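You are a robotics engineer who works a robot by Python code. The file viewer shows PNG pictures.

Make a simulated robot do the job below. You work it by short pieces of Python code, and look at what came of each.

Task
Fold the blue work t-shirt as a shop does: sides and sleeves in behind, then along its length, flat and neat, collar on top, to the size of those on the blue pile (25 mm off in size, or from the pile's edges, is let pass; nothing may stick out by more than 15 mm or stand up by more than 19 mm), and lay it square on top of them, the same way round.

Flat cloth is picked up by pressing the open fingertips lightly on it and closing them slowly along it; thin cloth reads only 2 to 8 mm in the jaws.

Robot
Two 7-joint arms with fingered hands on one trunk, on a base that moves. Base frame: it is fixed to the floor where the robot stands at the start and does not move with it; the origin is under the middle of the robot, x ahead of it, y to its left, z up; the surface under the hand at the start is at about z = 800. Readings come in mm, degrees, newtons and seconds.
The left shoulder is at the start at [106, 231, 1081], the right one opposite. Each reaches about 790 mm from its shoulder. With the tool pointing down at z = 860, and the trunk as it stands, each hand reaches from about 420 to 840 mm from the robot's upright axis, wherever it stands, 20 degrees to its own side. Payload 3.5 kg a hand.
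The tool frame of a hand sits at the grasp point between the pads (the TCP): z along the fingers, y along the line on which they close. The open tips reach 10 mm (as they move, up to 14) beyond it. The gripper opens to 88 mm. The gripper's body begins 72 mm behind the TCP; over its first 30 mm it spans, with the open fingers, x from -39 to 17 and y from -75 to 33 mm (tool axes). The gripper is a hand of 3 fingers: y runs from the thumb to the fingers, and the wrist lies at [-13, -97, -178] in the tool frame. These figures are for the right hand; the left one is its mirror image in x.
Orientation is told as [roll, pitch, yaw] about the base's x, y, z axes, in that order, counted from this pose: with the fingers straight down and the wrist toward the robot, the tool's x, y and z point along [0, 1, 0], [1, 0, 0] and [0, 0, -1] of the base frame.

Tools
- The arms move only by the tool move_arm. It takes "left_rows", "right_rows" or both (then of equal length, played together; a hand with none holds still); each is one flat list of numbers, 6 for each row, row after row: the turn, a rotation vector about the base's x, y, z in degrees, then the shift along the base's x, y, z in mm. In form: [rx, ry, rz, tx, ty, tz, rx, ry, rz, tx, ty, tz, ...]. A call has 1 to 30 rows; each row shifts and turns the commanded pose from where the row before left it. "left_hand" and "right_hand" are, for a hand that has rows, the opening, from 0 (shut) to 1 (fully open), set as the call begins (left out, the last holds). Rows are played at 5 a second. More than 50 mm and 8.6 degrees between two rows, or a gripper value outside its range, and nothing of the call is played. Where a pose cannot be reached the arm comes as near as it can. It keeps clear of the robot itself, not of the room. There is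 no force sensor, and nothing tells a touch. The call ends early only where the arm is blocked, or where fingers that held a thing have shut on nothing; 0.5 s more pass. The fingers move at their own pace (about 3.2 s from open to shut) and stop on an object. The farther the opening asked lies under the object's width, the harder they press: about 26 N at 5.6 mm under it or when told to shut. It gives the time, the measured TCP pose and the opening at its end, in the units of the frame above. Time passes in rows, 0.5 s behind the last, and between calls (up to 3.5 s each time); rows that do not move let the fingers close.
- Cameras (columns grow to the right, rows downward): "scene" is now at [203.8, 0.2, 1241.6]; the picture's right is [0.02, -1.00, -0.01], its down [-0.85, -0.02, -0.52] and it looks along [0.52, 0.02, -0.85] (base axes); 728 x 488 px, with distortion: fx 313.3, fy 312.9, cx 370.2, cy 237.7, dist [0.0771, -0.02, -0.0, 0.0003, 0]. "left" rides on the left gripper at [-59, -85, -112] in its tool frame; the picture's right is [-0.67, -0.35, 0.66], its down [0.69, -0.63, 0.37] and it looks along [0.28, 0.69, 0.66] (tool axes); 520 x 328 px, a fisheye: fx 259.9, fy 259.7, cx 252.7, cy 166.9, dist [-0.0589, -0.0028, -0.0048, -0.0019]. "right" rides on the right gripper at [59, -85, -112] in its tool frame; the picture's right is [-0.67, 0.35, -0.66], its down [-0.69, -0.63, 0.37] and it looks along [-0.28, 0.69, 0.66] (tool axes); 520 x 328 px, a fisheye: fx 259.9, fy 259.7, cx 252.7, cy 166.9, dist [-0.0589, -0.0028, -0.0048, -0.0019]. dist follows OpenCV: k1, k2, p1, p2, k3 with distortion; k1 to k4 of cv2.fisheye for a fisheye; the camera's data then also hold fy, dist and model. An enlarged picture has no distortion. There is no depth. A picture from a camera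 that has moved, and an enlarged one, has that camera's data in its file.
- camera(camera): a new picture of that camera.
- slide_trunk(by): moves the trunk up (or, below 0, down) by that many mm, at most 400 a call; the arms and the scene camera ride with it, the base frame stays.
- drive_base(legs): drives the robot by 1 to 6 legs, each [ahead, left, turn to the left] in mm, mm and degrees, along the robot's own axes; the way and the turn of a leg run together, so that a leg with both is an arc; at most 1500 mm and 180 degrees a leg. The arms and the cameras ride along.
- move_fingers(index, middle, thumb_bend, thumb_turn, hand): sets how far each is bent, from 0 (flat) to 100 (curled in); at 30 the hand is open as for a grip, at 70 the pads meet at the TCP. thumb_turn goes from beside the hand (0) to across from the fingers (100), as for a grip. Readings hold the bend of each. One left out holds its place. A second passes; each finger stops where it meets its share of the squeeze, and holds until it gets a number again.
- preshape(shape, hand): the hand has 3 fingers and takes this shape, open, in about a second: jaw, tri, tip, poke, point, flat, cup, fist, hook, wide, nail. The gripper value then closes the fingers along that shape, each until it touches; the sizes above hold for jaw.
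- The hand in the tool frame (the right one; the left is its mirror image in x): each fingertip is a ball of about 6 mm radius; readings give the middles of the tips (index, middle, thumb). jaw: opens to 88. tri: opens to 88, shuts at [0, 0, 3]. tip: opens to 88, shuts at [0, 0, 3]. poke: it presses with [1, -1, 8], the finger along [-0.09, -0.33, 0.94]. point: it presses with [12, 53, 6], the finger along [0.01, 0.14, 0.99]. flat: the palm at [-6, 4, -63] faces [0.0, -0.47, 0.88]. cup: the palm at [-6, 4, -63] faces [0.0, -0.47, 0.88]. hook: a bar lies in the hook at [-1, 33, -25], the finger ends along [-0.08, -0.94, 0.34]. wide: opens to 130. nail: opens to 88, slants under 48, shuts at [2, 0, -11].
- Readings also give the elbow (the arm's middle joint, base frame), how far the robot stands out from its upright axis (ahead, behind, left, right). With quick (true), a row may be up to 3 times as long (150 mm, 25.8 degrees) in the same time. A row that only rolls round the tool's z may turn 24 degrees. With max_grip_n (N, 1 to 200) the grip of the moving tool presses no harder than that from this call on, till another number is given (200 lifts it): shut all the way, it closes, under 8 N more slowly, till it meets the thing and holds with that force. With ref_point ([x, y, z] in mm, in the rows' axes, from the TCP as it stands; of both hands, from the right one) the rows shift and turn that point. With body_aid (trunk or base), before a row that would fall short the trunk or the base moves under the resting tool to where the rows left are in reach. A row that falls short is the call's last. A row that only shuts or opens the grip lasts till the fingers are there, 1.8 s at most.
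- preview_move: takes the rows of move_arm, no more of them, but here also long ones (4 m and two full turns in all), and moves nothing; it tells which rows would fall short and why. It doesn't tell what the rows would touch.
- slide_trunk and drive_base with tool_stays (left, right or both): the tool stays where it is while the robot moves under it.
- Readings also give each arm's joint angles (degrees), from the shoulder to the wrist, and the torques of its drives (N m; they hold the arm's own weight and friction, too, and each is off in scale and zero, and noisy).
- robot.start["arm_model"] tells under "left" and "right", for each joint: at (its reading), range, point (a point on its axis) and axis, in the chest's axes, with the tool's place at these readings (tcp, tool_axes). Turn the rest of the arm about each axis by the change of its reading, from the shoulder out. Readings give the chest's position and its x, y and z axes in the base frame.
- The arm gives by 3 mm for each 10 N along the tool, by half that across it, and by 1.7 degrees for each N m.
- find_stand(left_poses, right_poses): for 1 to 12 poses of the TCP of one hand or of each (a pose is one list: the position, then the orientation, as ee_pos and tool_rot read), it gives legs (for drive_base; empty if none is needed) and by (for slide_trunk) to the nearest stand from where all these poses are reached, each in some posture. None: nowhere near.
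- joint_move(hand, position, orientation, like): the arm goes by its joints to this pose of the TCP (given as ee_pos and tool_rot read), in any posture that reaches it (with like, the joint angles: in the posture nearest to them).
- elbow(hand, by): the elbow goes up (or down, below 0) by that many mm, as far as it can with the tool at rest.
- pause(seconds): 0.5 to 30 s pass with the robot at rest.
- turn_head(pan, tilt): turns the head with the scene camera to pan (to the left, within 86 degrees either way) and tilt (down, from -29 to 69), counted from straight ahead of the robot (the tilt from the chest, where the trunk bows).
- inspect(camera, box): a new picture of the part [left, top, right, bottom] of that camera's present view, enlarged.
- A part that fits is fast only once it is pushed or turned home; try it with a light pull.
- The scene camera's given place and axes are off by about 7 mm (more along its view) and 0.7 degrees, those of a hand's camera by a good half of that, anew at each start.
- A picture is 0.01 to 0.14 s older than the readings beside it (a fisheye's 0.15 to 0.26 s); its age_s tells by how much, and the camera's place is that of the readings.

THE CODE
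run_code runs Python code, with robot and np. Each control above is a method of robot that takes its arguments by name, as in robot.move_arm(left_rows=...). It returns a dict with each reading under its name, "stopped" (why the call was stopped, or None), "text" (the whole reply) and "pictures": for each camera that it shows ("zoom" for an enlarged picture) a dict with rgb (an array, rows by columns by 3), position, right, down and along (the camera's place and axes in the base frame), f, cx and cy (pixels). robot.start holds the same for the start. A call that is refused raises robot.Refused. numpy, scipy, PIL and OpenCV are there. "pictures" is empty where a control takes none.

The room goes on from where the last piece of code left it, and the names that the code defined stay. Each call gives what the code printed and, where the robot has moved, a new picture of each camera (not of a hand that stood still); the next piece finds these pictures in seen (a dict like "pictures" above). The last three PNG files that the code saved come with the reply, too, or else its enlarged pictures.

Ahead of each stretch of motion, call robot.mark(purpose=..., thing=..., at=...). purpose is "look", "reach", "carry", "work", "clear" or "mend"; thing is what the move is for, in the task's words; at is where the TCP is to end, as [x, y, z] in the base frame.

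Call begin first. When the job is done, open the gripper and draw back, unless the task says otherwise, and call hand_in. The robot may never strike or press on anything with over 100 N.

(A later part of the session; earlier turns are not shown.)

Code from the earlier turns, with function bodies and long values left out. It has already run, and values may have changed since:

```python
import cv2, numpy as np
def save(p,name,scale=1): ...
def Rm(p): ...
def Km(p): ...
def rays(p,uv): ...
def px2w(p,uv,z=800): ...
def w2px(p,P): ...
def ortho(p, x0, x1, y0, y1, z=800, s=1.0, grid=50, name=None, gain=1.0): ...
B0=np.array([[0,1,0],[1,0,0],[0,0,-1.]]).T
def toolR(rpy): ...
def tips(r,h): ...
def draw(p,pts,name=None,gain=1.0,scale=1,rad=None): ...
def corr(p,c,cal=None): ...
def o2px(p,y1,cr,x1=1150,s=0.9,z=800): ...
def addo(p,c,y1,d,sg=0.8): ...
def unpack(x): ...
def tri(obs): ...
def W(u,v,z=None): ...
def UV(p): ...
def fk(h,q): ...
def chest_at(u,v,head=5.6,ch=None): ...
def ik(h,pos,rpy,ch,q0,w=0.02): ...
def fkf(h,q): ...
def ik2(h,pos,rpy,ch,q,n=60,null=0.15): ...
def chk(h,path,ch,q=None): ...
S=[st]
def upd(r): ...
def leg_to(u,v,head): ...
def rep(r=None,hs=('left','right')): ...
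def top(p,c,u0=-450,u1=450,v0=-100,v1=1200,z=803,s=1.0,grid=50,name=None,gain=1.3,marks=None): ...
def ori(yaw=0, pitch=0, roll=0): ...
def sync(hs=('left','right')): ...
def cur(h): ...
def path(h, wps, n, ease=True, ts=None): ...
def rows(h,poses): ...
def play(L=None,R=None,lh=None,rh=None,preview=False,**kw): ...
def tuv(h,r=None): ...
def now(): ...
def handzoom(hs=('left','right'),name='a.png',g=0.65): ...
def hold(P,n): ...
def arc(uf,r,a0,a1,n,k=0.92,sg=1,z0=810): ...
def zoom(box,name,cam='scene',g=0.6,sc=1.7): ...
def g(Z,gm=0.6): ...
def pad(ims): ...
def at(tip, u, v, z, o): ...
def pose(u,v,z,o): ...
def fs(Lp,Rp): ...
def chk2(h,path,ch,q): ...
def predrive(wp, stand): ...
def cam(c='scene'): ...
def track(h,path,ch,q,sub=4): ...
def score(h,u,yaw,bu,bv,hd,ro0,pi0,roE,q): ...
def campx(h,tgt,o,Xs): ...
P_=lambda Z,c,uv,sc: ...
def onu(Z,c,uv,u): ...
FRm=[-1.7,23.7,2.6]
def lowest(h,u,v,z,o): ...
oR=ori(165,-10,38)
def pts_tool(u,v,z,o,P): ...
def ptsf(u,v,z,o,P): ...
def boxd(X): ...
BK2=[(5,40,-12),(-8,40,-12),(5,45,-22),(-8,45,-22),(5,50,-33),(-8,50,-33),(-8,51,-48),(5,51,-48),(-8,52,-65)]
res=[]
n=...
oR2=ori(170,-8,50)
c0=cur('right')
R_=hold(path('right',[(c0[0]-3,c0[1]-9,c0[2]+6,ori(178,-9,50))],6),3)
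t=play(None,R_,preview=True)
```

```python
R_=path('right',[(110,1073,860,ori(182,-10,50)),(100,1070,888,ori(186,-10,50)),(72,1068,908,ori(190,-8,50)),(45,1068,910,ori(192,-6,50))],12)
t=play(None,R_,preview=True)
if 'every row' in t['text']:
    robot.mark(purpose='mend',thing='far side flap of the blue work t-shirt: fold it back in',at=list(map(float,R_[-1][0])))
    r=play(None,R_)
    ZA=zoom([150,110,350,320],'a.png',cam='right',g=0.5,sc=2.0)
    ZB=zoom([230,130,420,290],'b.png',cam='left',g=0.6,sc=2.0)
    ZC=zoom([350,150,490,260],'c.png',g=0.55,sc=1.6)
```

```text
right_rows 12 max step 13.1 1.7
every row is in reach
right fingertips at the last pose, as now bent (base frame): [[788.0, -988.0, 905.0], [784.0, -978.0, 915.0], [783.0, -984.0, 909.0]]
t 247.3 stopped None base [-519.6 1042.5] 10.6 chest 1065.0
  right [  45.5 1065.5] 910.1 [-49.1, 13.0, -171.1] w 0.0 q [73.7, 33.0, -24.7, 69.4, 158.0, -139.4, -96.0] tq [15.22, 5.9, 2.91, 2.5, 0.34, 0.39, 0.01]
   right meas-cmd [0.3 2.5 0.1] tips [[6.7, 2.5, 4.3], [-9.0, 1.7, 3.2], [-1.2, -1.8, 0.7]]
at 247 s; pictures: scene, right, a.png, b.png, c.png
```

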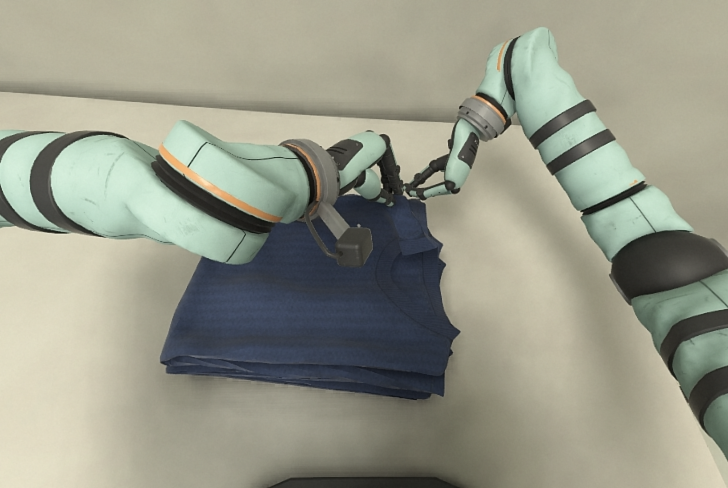

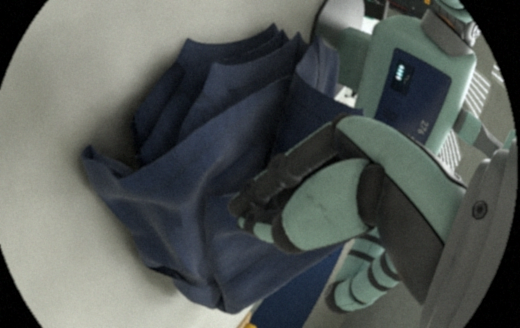

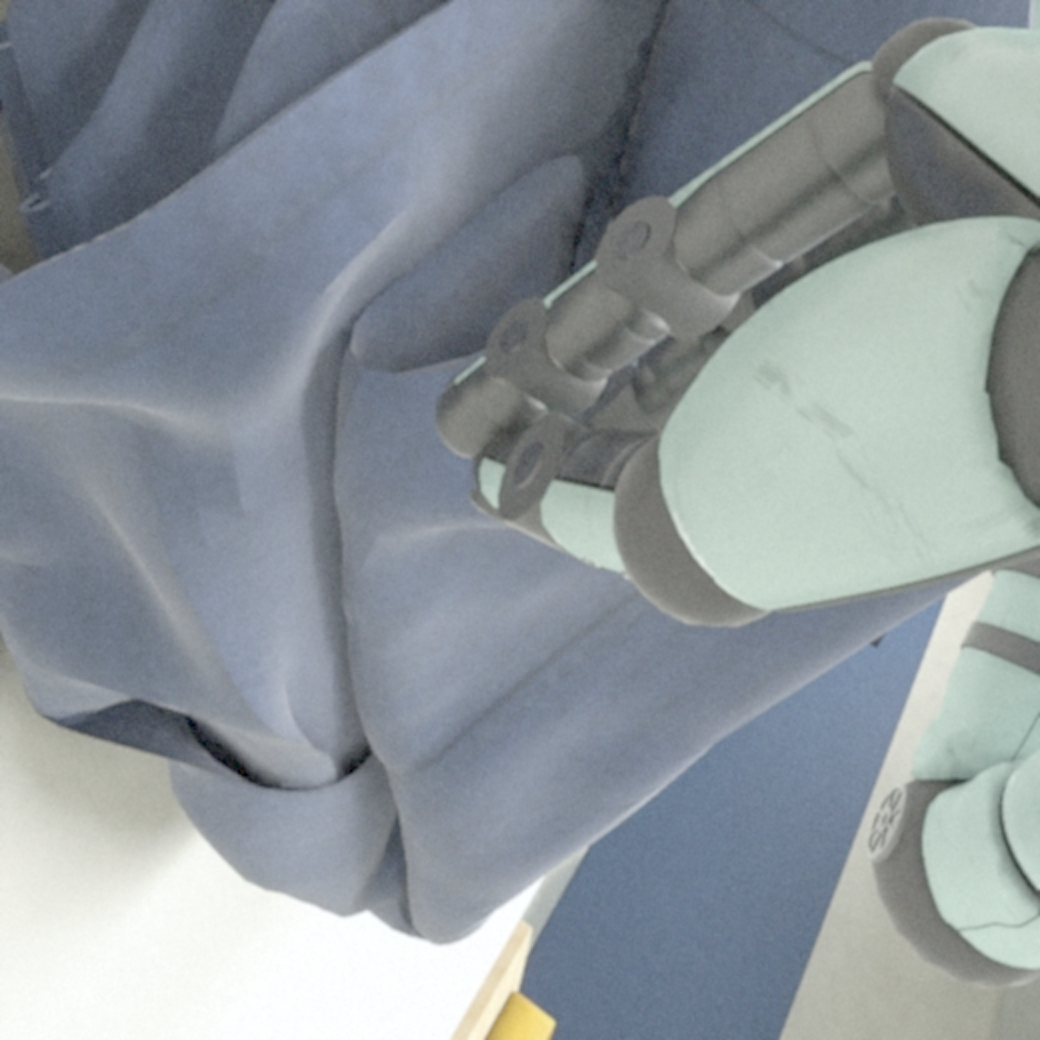

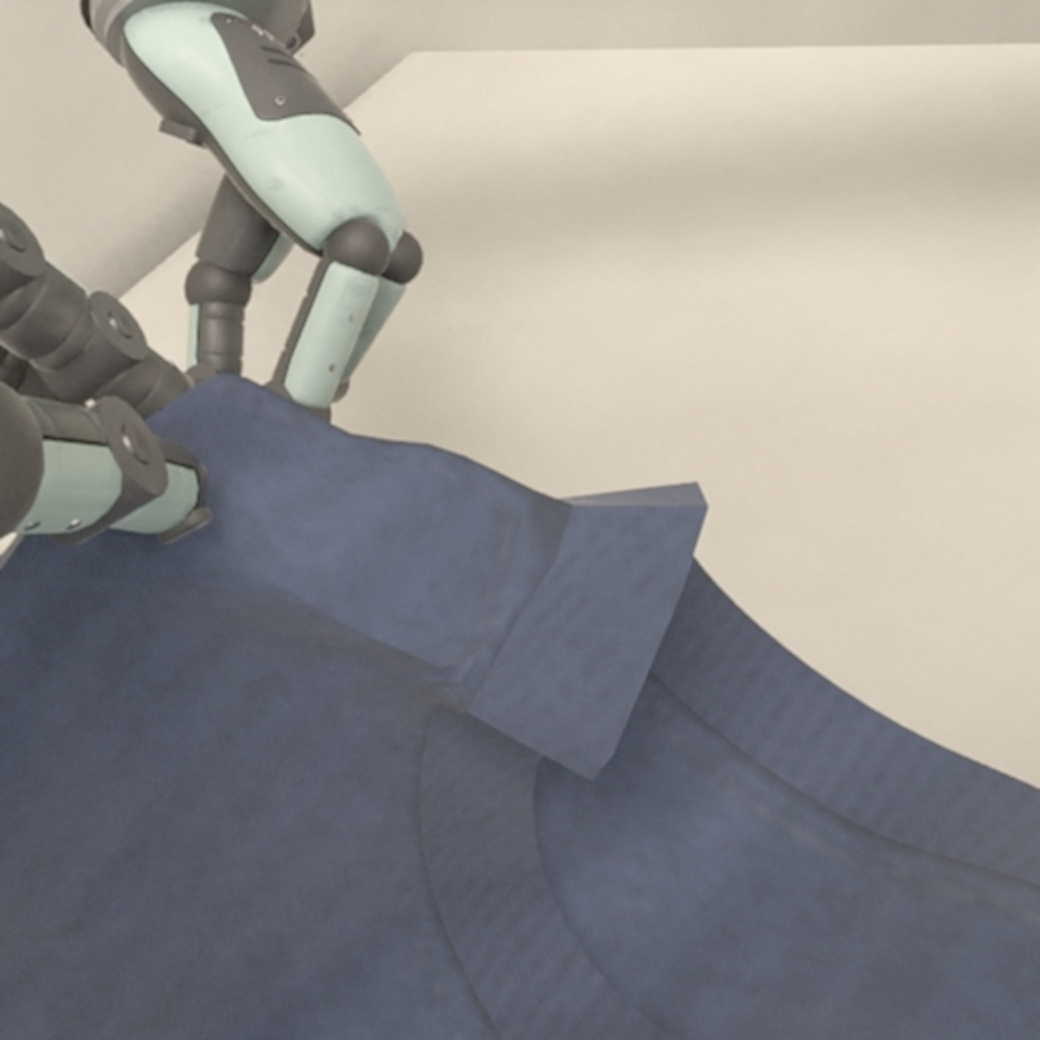

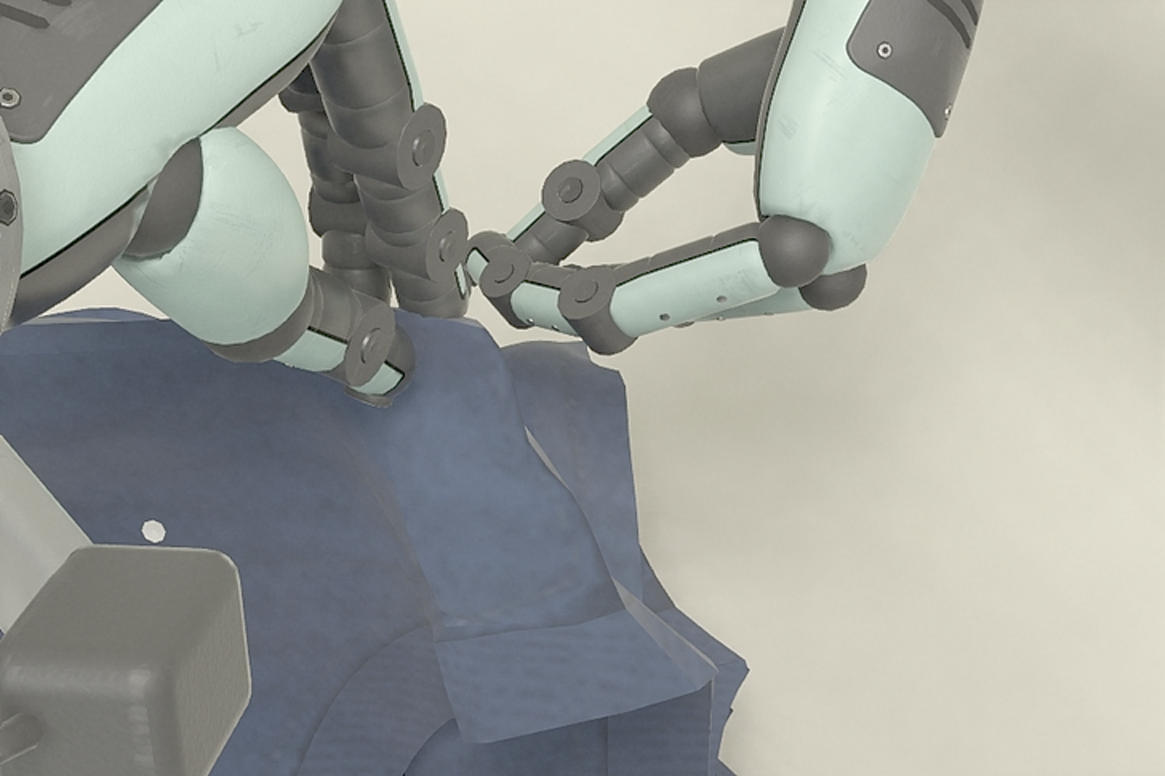

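```python
ZA=zoom([65,95,215,245],'a.png',cam='right',g=0.5,sc=2.2)
ZB=zoom([70,130,130,190],'b.png',cam='right',g=0.45,sc=2.0)
ZC=zoom([395,180,455,230],'c.png',g=0.55,sc=1.6)
print(UV(ZA['position']),ZA['position'][2])
```

```text
[ 128.4 1184.5] 956.5
at 247 s; pictures: a.png, b.png, c.png
```

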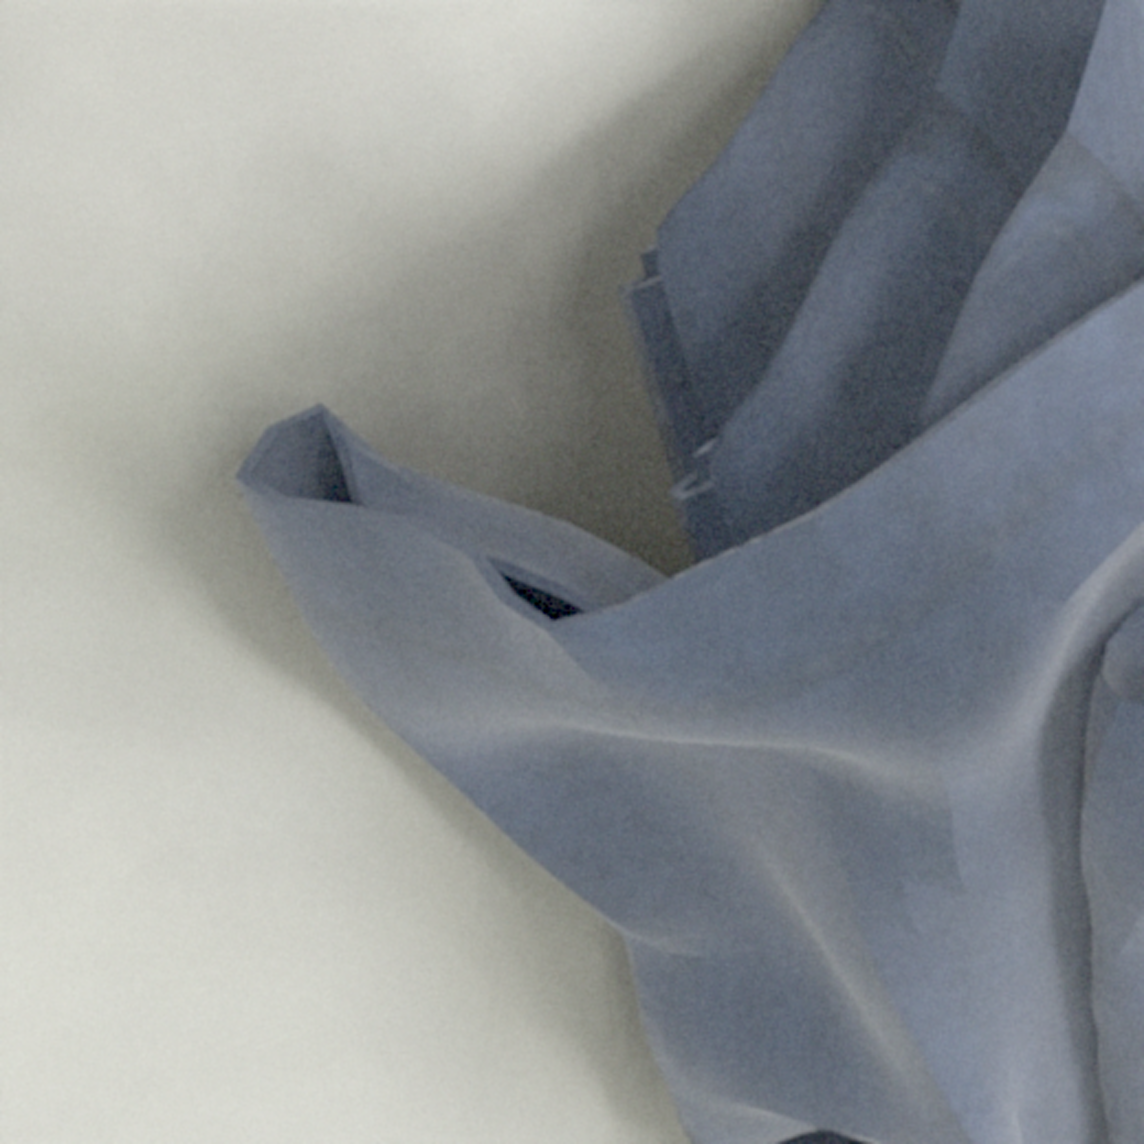

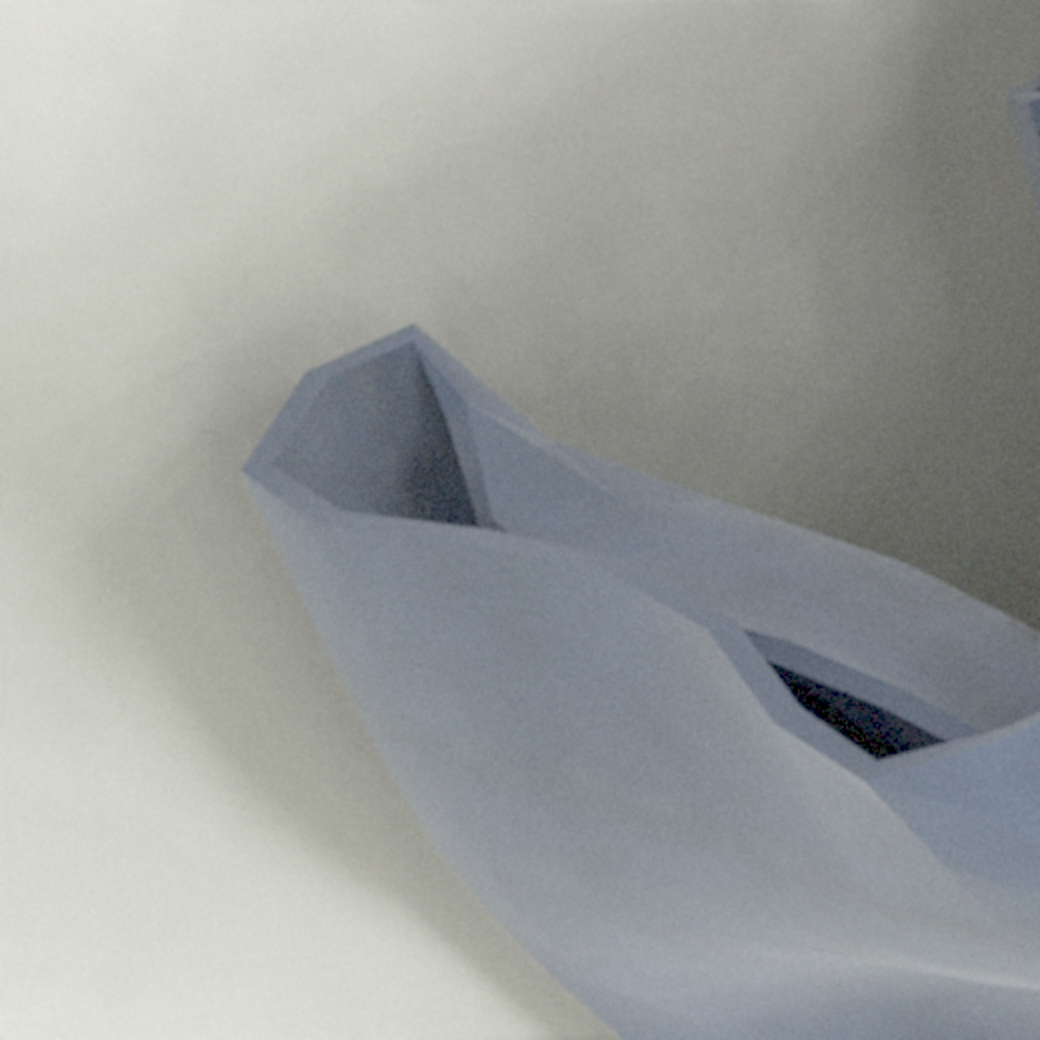

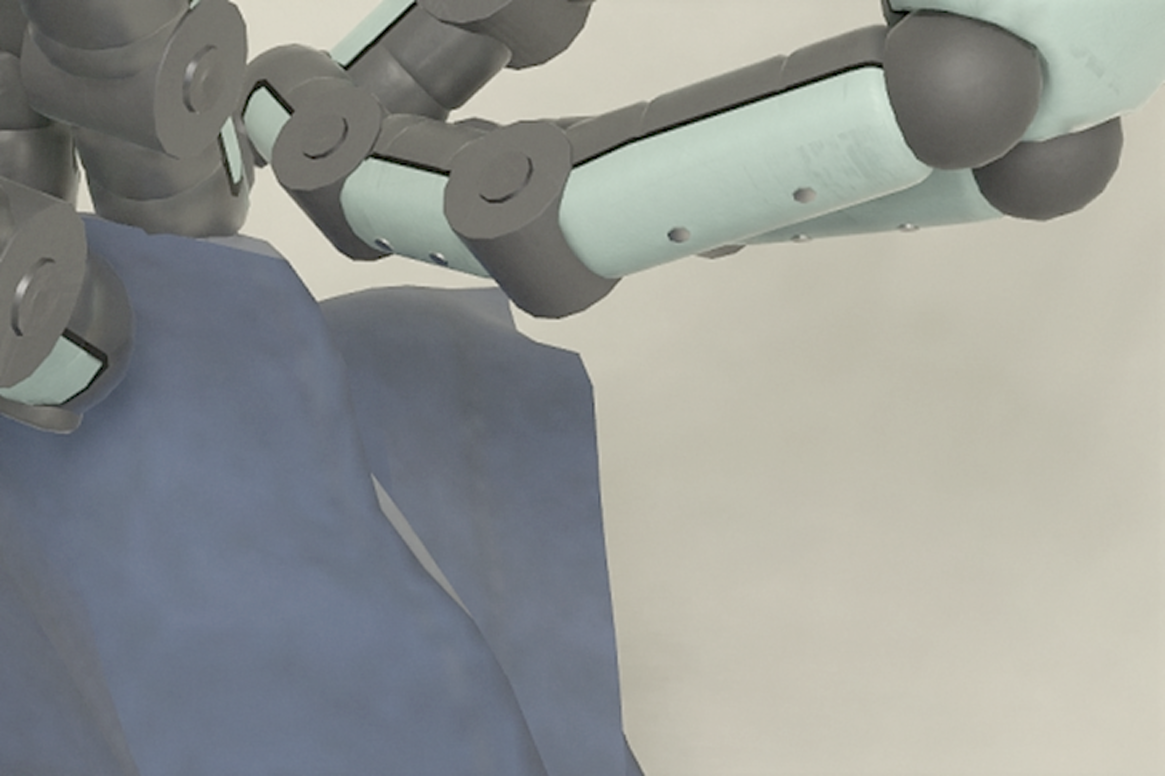

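```python
for k,a in {'seam':(320,406),'out':(238,478),'e1':(355,505),'e2':(430,530),'e3':(480,560),'kink':(553,620),'in1':(400,468),'in2':(570,522),'in3':(668,577),'bot1':(330,655),'bot2':(440,775),'bot3':(620,930),'pile':(627,292),'pile2':(675,492)}.items():
    print(k,[UV(px2w(corr(ZA,'right'),[np.array(a)/2.2],z)[0]).round(0).tolist()+[z] for z in (803,810,820,835,850)])
for b in ((507,290),(518,332),(580,353),(594,387),(600,500)):
    out=[]
    for a in ((238,478),(355,505),(430,530),(480,560),(553,620),(640,592),(720,553),(810,515),(920,435)):
        X,e=tri([P_(ZA,'right',a,2.2),P_(ZC,'scene',b,1.6)]); out.append((e[0],a,np.r_[UV(X),X[2]].round(0).tolist()))
    out.sort(); print(b,out[:2])
```

```text
seam [[78.0, 1089.0, 803], [81.0, 1094.0, 810], [84.0, 1100.0, 820], [88.0, 1109.0, 835], [93.0, 1118.0, 850]]
out [[88.0, 1086.0, 803], [90.0, 1090.0, 810], [92.0, 1096.0, 820], [96.0, 1106.0, 835], [99.0, 1116.0, 850]]
e1 [[80.0, 1076.0, 803], [82.0, 1081.0, 810], [85.0, 1088.0, 820], [89.0, 1099.0, 835], [94.0, 1109.0, 850]]
e2 [[74.0, 1069.0, 803], [76.0, 1074.0, 810], [79.0, 1082.0, 820], [85.0, 1093.0, 835], [90.0, 1104.0, 850]]
e3 [[70.0, 1062.0, 803], [73.0, 1067.0, 810], [76.0, 1075.0, 820], [82.0, 1087.0, 835], [87.0, 1099.0, 850]]
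kink [[65.0, 1047.0, 803], [68.0, 1054.0, 810], [72.0, 1062.0, 820], [78.0, 1076.0, 835], [83.0, 1089.0, 850]]
in1 [[74.0, 1078.0, 803], [76.0, 1083.0, 810], [80.0, 1090.0, 820], [85.0, 1100.0, 835], [90.0, 1111.0, 850]]
in2 [[58.0, 1060.0, 803], [61.0, 1066.0, 810], [66.0, 1074.0, 820], [72.0, 1086.0, 835], [79.0, 1098.0, 850]]
in3 [[48.0, 1043.0, 803], [52.0, 1050.0, 810], [57.0, 1059.0, 820], [64.0, 1073.0, 835], [72.0, 1086.0, 850]]
bot1 [[89.0, 1060.0, 803], [90.0, 1066.0, 810], [93.0, 1074.0, 820], [96.0, 1086.0, 835], [100.0, 1098.0, 850]]
bot2 [[85.0, 1035.0, 803], [87.0, 1041.0, 810], [89.0, 1051.0, 820], [93.0, 1066.0, 835], [97.0, 1081.0, 850]]
bot3 [[73.0, 985.0, 803], [75.0, 994.0, 810], [79.0, 1007.0, 820], [84.0, 1027.0, 835], [89.0, 1047.0, 850]]
pile [[42.0, 1087.0, 803], [46.0, 1091.0, 810], [51.0, 1098.0, 820], [60.0, 1107.0, 835], [68.0, 1117.0, 850]]
pile2 [[44.0, 1056.0, 803], [47.0, 1062.0, 810], [53.0, 1070.0, 820], [61.0, 1083.0, 835], [69.0, 1095.0, 850]]
(507, 290) [(1.0, (553, 620), [84.0, 1088.0, 849.0]), (2.3, (640, 592), [78.0, 1088.0, 854.0])]
(518, 332) [(0.1, (640, 592), [76.0, 1088.0, 851.0]), (1.2, (553, 620), [82.0, 1088.0, 847.0])]
(580, 353) [(0.5, (355, 505), [89.0, 1098.0, 834.0]), (0.5, (430, 530), [86.0, 1096.0, 839.0])]
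(594, 387) [(0.5, (238, 478), [93.0, 1100.0, 825.0]), (1.2, (810, 515), [61.0, 1094.0, 860.0])]
(600, 500) [(1.3, (920, 435), [46.0, 1094.0, 859.0]), (5.5, (238, 478), [89.0, 1099.0, 815.0])]
at 247 s; pictures: none, as the robot has not moved
```

```python
TH9=[0,-45.5,1.2]
oT=ori(10,12,60)
wp=at(TH9,70,1122,838,oT); print(np.round(wp[:3]),lowest('right',*wp))
print(ptsf(*at(TH9,69,1077,831,oT),[(5,45,2),(-9,45,3),(0,-53,-17),(0,-57,-40),(-10,-57,-60),(-39,-75,-72),(17,-75,-72)]).round(0))
R_=path('right',[(62,1120,930,ori(160,-5,46)),(90,1165,925,ori(105,0,44)),(112,1165,890,ori(50,7,50)),wp],27)
print([min(lowest('right',*np.r_[UV(p_),p_[2]],o_)[k][2] for k in ('cam','heel','heel2','wrist')) for p_,o_ in R_[::3]])
t=play(None,R_,preview=True)
if 'every row' in t['text']:
    robot.mark(purpose='mend',thing='far side flap of the blue work t-shirt, at the hem',at=list(map(float,R_[-1][0])))
    r=play(None,R_,rh=0.9)
    print(tuv('right'),tips(S[0],'right')[:,2],r['right_elbow'])
    Rd=cam('right'); save(g(Rd,0.55),'a.png',2.4)
    ZC=zoom([380,165,500,255],'c.png',g=0.55,sc=1.6)
```

```text
[ 114. 1111.  841.] {'cam': [45.0, 1201.0, 943.0], 'wrist': [60.0, 1293.0, 912.0], 'heel': [54.0, 1184.0, 887.0], 'heel2': [63.0, 1210.0, 838.0]}
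[[ 155. 1050.  839.]
 [ 157. 1056.  827.]
 [  66. 1094.  840.]
 [  66. 1115.  851.]
 [  72. 1136.  852.]
 [  62. 1165.  831.]
 [  53. 1139.  880.]]
[957.0, 955.0, 946.0, 933.0, 923.0, 905.0, 879.0, 860.0, 845.0]
right_rows 27 max step 12.1 8.6
right hand would fall short: row 5, 6 (row 5: joint 5 at its end (1 is at the shoulder); short by 13.0 mm and 6.0 degrees; another posture of the arm reaches the last pose; with body_aid the robot looks for a place from which the rows are in reach)
right fingertips at the last pose, as now bent (base frame): [[857.0, -1016.0, 845.0], [861.0, -1024.0, 831.0], [856.0, -1023.0, 839.0]]
at 247 s; pictures: scene
```

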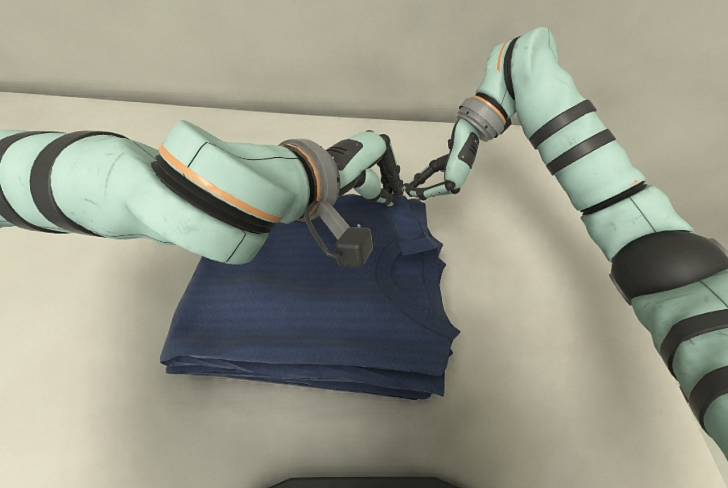

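```python
def prev(h,wps):
    P=[(W(*w[:3]),w[3]) for w in wps]
    t=robot.preview_move(**{h+'_rows':rows(h,P)}); return t['text'].split('\n')[0][:230]
flip=[at(TH9,69,1077,831,oT),(92,1080,832,ori(12,15,58)),(108,1082,858,ori(35,10,50)),(100,1084,895,ori(65,5,40)),(65,1086,920,ori(95,0,32)),(20,1088,918,ori(125,0,30)),(-15,1090,895,ori(150,0,30)),(-30,1090,880,ori(160,0,30))]
for mid in ([(62,1105,930,ori(165,-5,36)),(85,1140,930,ori(110,0,22)),(108,1150,895,ori(50,7,38))],[(60,1100,925,ori(170,-5,32)),(80,1125,930,ori(115,0,12)),(108,1145,895,ori(50,7,30))]):
    print(prev('right',mid+[wp])); print(prev('right',mid+[wp]+flip))
```

```text
right hand would fall short: row 1 (row 1: joint 5 at its end (1 is at the shoulder); short by 12.0 mm and 7.0 degrees; another posture of the arm reaches the last pose; with body_aid the robot looks for a place from which the row
right hand would fall short: row 1 (row 1: joint 5 at its end (1 is at the shoulder); short by 12.0 mm and 7.0 degrees; another posture of the arm reaches the last pose; with body_aid the robot looks for a place from which the row
right hand would fall short: row 1 (row 1: joint 5 at its end (1 is at the shoulder); short by 9.0 mm and 6.0 degrees; another posture of the arm reaches the last pose; with body_aid the robot looks for a place from which the rows
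right hand would fall short: row 1 (row 1: joint 5 at its end (1 is at the shoulder); short by 9.0 mm and 6.0 degrees; another posture of the arm reaches the last pose; with body_aid the robot looks for a place from which the rows
at 247 s; pictures: scene
```

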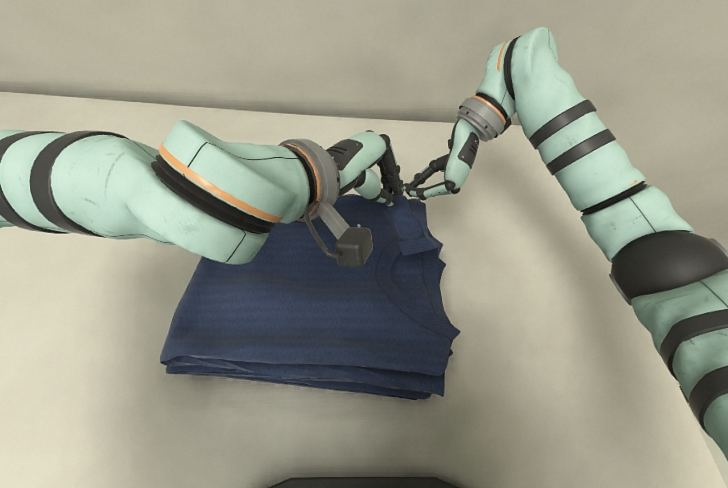

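```python
for mid in ([(75,1075,915,ori(185,-10,28)),(95,1100,920,ori(150,-10,8)),(105,1130,915,ori(90,0,10)),(110,1145,885,ori(40,7,35))],
            [(85,1075,905,ori(182,-12,35)),(105,1100,905,ori(150,-10,15)),(110,1130,905,ori(90,0,15)),(112,1145,880,ori(40,7,38))],
            [(70,1075,915,ori(180,-15,30)),(90,1100,915,ori(145,-15,15)),(105,1130,905,ori(90,-5,18)),(112,1145,880,ori(40,7,38))]):
    print(prev('right',mid+[wp])); print(prev('right',mid+[wp]+flip)); print()
```

```text
every row is in reach
every row is in reach

every row is in reach
every row is in reach

every row is in reach
every row is in reach
at 247 s; pictures: scene
```

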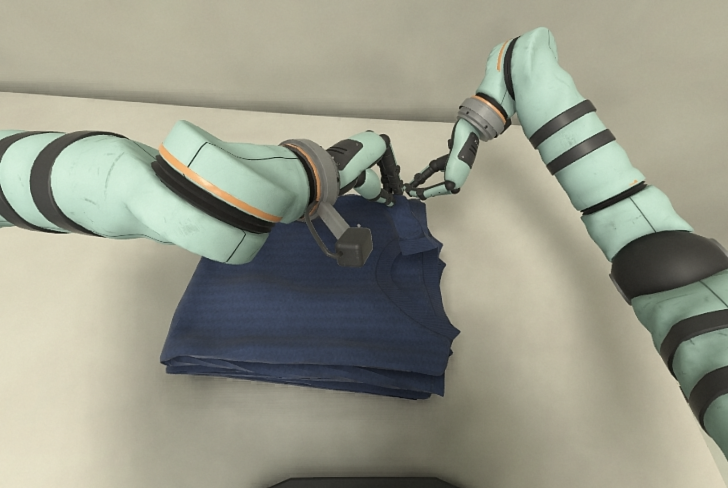

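```python
mid=[(70,1075,915,ori(180,-15,30)),(90,1100,915,ori(145,-15,15)),(105,1130,905,ori(90,-5,18)),(112,1140,880,ori(40,7,38))]
R_=path('right',mid+[wp],30,ease=False)
t=play(None,R_,preview=True)
if 'every row' in t['text']:
    robot.mark(purpose='mend',thing='far side flap of the blue work t-shirt, at the hem',at=list(map(float,R_[-1][0])))
    r=play(None,R_,rh=0.9)
    print(tuv('right'),tips(S[0],'right')[:,2],r['right_elbow'])
    Rd=cam('right'); save(g(Rd,0.55),'a.png',2.4)
    ZC2=zoom([380,165,500,255],'c.png',g=0.55,sc=1.6)
```

```text
right_rows 30 max step 12.5 6.8
every row is in reach
right fingertips at the last pose, as now bent (base frame): [[857.0, -1015.0, 845.0], [861.0, -1023.0, 831.0], [856.0, -1023.0, 839.0]]
t 253.8 stopped None base [-519.6 1042.5] 10.6 chest 1065.0
  right [ 114.8 1109.1] 840.6 [60.7, -2.7, 21.1] w 78.6 q [51.5, 48.3, -32.3, 82.3, 117.8, -44.7, 28.1] tq [11.9, 9.45, 3.99, 2.76, 0.2, 0.5, -0.02]
   right meas-cmd [ 0.6  2.  -0.2] tips [[5.3, 42.0, 5.4], [-9.0, 46.5, 3.4], [-0.3, -45.8, 2.0]]
[[ 153.2 1090.9]
 [ 160.4 1098. ]
 [  70.4 1119.8]] [844.6 833.3 837.2] [583.0, -1374.0, 911.0]
at 254 s; pictures: scene, right, a.png, c.png
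```

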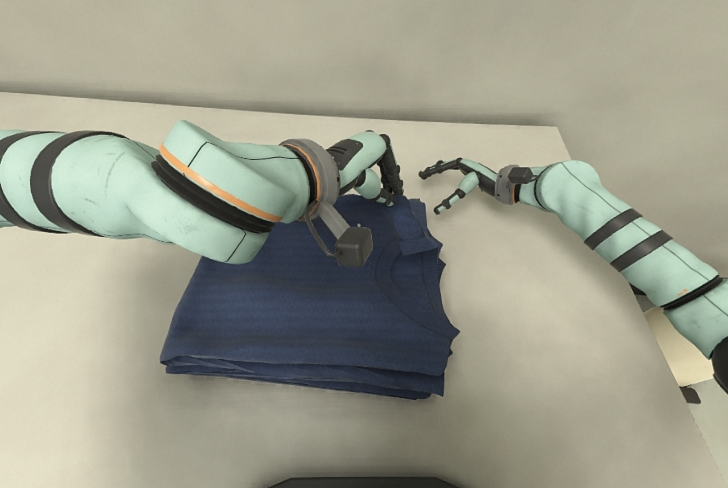

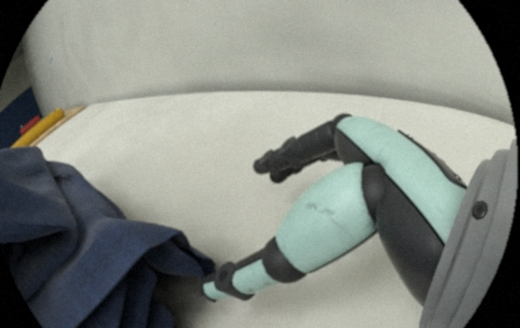

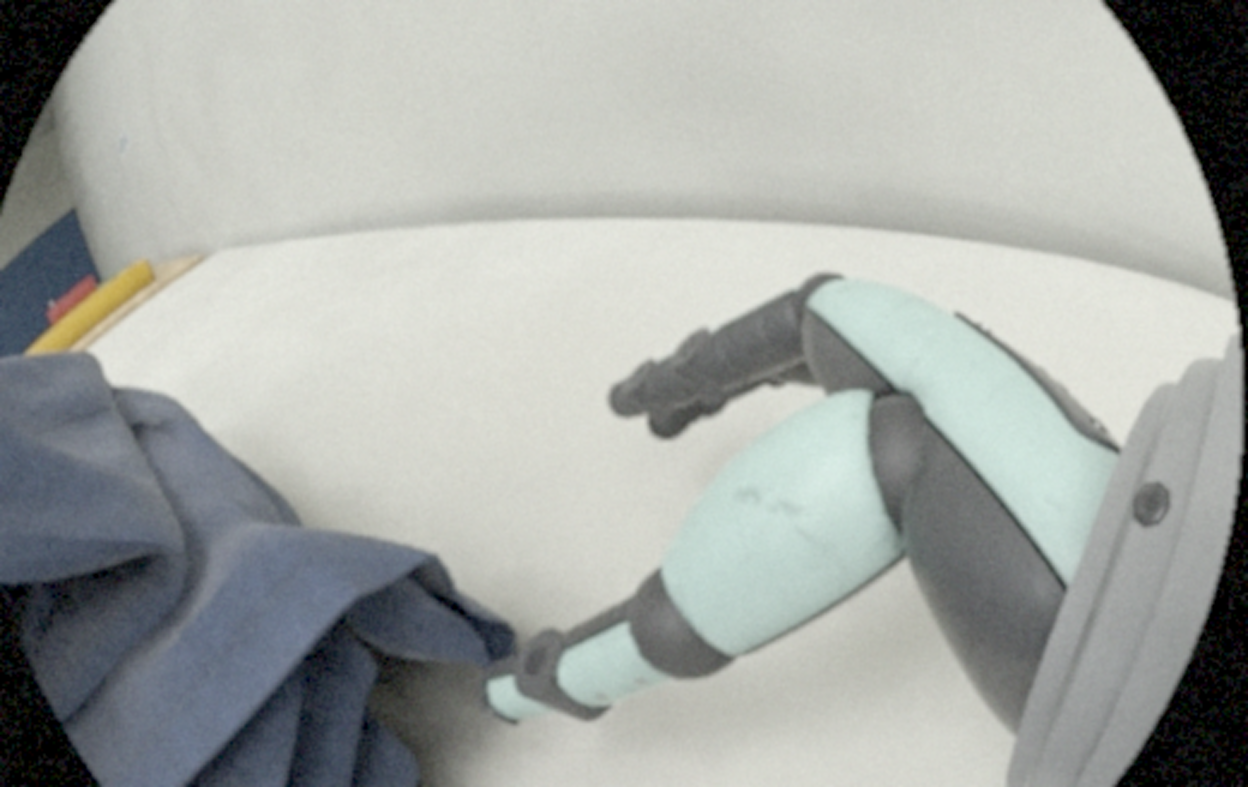

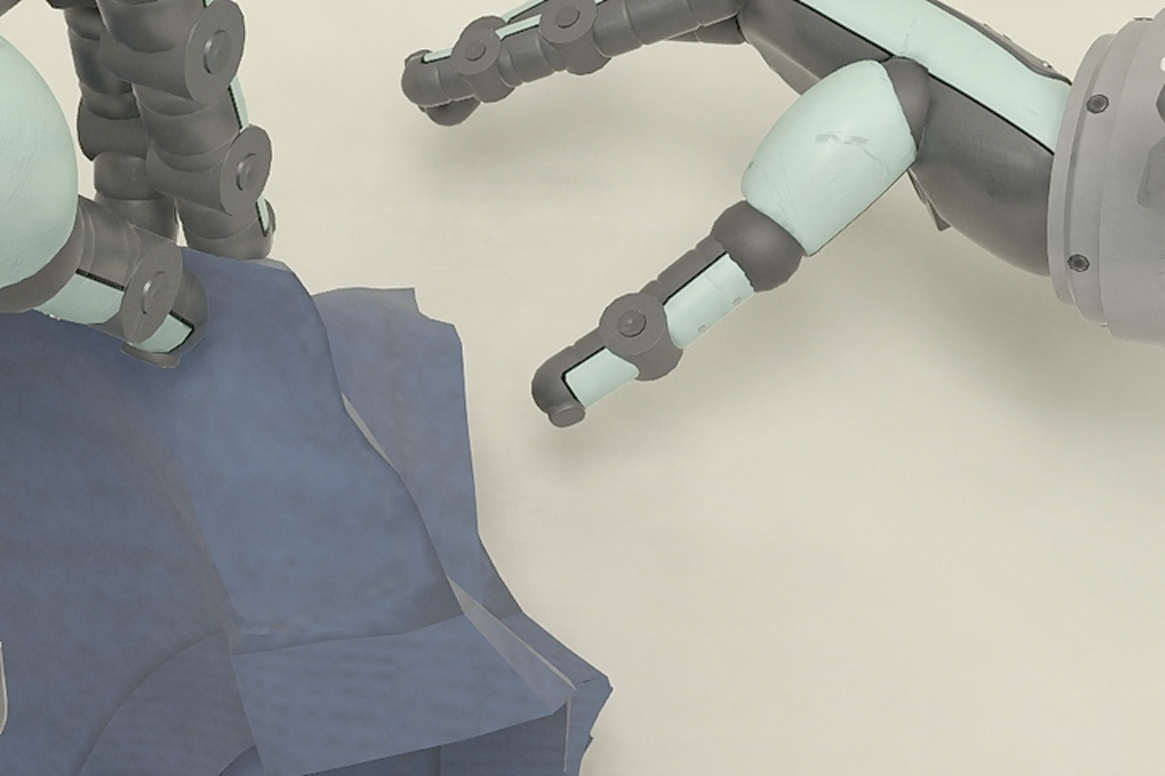

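```python
ZD=zoom([125,205,235,315],'a.png',cam='right',g=0.42,sc=2.2)
ZE=zoom([10,130,150,320],'b.png',cam='right',g=0.5,sc=2.2)
```

```text
at 254 s; pictures: a.png, b.png
```

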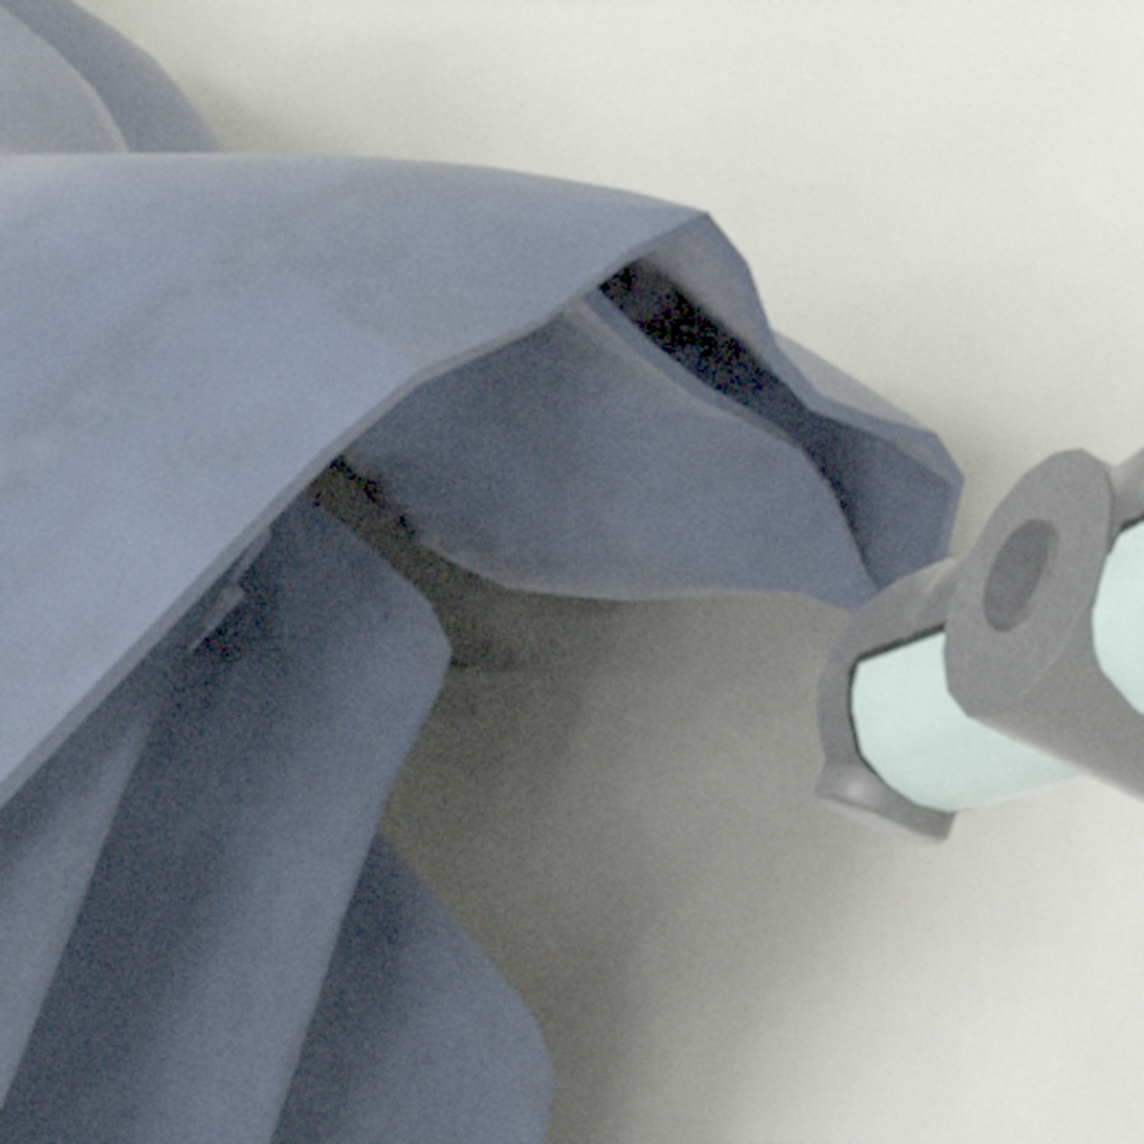

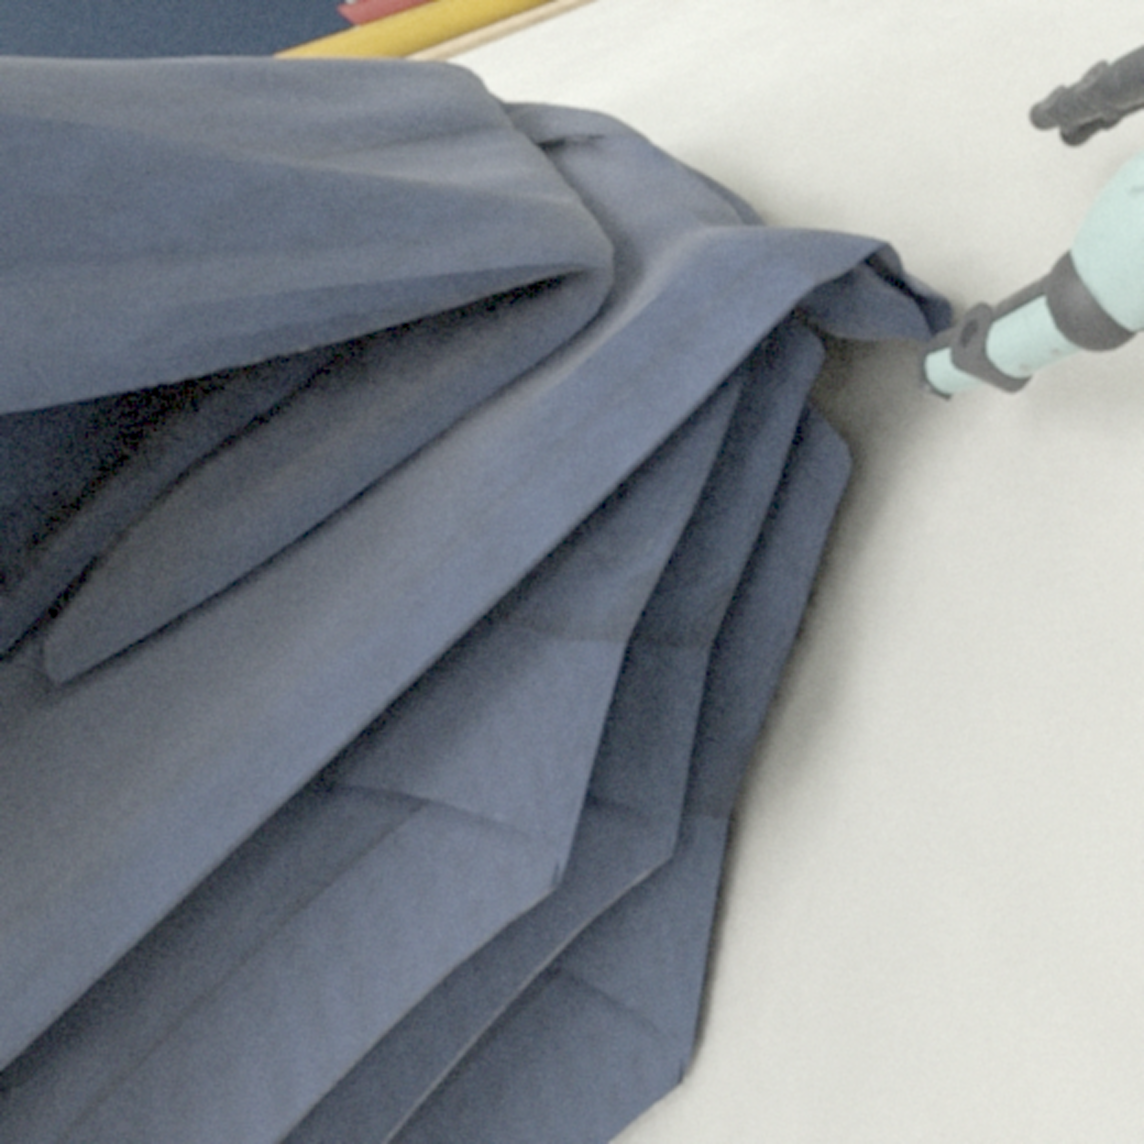

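```python
def best_on(Z1,c1,a,s1,Z2,c2,poly,s2):
    poly=np.array(poly,float); out=[]
    for p0,p1 in zip(poly,poly[1:]):
        for s in np.linspace(0,1,15):
            b=p0+(p1-p0)*s; X,e=tri([P_(Z1,c1,a,s1),P_(Z2,c2,b,s2)]); out.append((e[0],b.round(0).tolist(),np.r_[UV(X),X[2]].round(0).tolist()))
    out.sort(); return out[0]
outer=[(238,478),(290,500),(355,505),(430,530),(480,560),(553,620),(640,592),(720,553),(810,515),(920,435),(1140,275)]
for a in ((962,478),(935,433),(812,410),(773,335),(748,265),(710,213),(590,295),(415,380),(200,600)): print('outer',a,best_on(ZD,'right',a,2.2,ZA,'right',outer,2.2))
seam=[(320,406),(365,448),(400,468),(570,522),(668,577)]
for a in ((850,608),(800,592),(640,598),(520,590),(420,535)): print('seam',a,best_on(ZD,'right',a,2.2,ZA,'right',seam,2.2))
inner=[(320,406),(355,505),(430,530),(490,558),(600,600)]
for a in ((875,580),(830,480),(800,448),(700,392),(600,295)): print('inner',a,best_on(ZD,'right',a,2.2,ZA,'right',inner,2.2))
for k,a in {'loop':(612,275),'fold':(55,675),'fold2':(45,645),'top':(0,412)}.items(): print(k,[UV(px2w(corr(ZE,'right'),[np.array(a)/2.2],z)[0]).round(0).tolist()+[z] for z in (865,872,880,900)])
```

```text
outer (962, 478) (0.6, [238.0, 478.0], [90.0, 1091.0, 811.0])
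outer (935, 433) (0.0, [268.0, 491.0], [90.0, 1092.0, 818.0])
outer (812, 410) (0.0, [403.0, 521.0], [84.0, 1089.0, 827.0])
outer (773, 335) (0.0, [462.0, 549.0], [84.0, 1091.0, 837.0])
outer (748, 265) (0.1, [501.0, 577.0], [84.0, 1093.0, 845.0])
outer (710, 213) (0.1, [543.0, 611.0], [84.0, 1091.0, 850.0])
outer (590, 295) (0.0, [615.0, 600.0], [76.0, 1085.0, 847.0])
outer (415, 380) (0.0, [778.0, 529.0], [64.0, 1091.0, 857.0])
outer (200, 600) (0.0, [873.0, 469.0], [48.0, 1087.0, 853.0])
seam (850, 608) (0.0, [342.0, 427.0], [78.0, 1088.0, 806.0])
seam (800, 592) (0.1, [378.0, 455.0], [77.0, 1084.0, 807.0])
seam (640, 598) (0.1, [497.0, 499.0], [69.0, 1075.0, 811.0])
seam (520, 590) (0.0, [584.0, 530.0], [63.0, 1069.0, 817.0])
seam (420, 535) (0.1, [654.0, 569.0], [61.0, 1066.0, 825.0])
inner (875, 580) (0.1, [328.0, 427.0], [80.0, 1090.0, 809.0])
inner (830, 480) (0.0, [355.0, 505.0], [83.0, 1085.0, 815.0])
inner (800, 448) (0.1, [392.0, 518.0], [82.0, 1086.0, 821.0])
inner (700, 392) (0.2, [490.0, 558.0], [79.0, 1083.0, 831.0])
inner (600, 295) (0.2, [600.0, 600.0], [77.0, 1085.0, 846.0])
loop [[35.0, 1039.0, 865], [36.0, 1053.0, 872], [38.0, 1070.0, 880], [42.0, 1112.0, 900]]
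fold [[-50.0, 1040.0, 865], [-41.0, 1055.0, 872], [-30.0, 1071.0, 880], [-4.0, 1113.0, 900]]
fold2 [[-54.0, 1029.0, 865], [-44.0, 1044.0, 872], [-33.0, 1062.0, 880], [-6.0, 1106.0, 900]]
top [[-106.0, 865.0, 865], [-92.0, 896.0, 872], [-75.0, 931.0, 880], [-34.0, 1019.0, 900]]
at 254 s; pictures: none, as the robot has not moved
```

```python
TH5=[0,-28,2]
oT2=ori(15,20,58)
w1=at(TH5,69,1104,833,ori(14,18,58)); w2=at(TH5,69,1080,829,oT2)
R_=path('right',[w1,w2],12,ts=[0.6,1])
print(lowest('right',*w2)); print(ptsf(*w2,[(5,28,2),(-9,28,3),(0,-41,-15),(0,-44,-42),(-10,-57,-60),(-39,-75,-72),(-39,33,-72)]).round(0))
t=play(None,R_,preview=True)
if 'every row' in t['text']:
    robot.mark(purpose='mend',thing='far side flap of the blue work t-shirt, at the hem',at=list(map(float,R_[-1][0])))
    r=play(None,R_,rh=0.5)
    print(tuv('right'),tips(S[0],'right')[:,2],r['right_elbow'])
    ZD2=zoom([150,150,310,310],'a.png',cam='right',g=0.45,sc=2.0)
    ZC2=zoom([380,165,500,255],'c.png',g=0.55,sc=1.6)
```

```text
{'cam': [42.0, 1169.0, 934.0], 'wrist': [71.0, 1258.0, 904.0], 'heel': [48.0, 1151.0, 878.0], 'heel2': [61.0, 1176.0, 830.0]}
[[ 119. 1054.  836.]
 [ 122. 1060.  823.]
 [  63. 1099.  837.]
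 [  70. 1122.  850.]
 [  66. 1146.  850.]
 [  61. 1176.  830.]
 [ 159. 1131.  835.]]
right_rows 12 max step 5.8 1.3
every row is in reach
right fingertips at the last pose, as now bent (base frame): [[868.0, -956.0, 835.0], [876.0, -961.0, 824.0], [795.0, -1005.0, 828.0]]
t 256.7 stopped None base [-519.6 1042.5] 10.6 chest 1065.0
  right [  95.9 1067.7] 831.4 [59.7, -2.4, 30.2] w 44.5 q [54.7, 43.0, -34.1, 78.6, 121.4, -51.9, 24.1] tq [13.24, 7.37, 3.66, 2.63, 0.33, 0.43, 0.01]
   right meas-cmd [0.6 2.3 0.2] tips [[4.7, 27.9, 3.5], [-9.4, 29.1, 3.6], [-0.6, -29.1, 2.4]]
[[ 118.9 1051.2]
 [ 123.4 1056.9]
 [  68.8 1078.1]] [834.9 822.7 828.5] [595.0, -1344.0, 904.0]
at 257 s; pictures: scene, right, a.png, c.png
```

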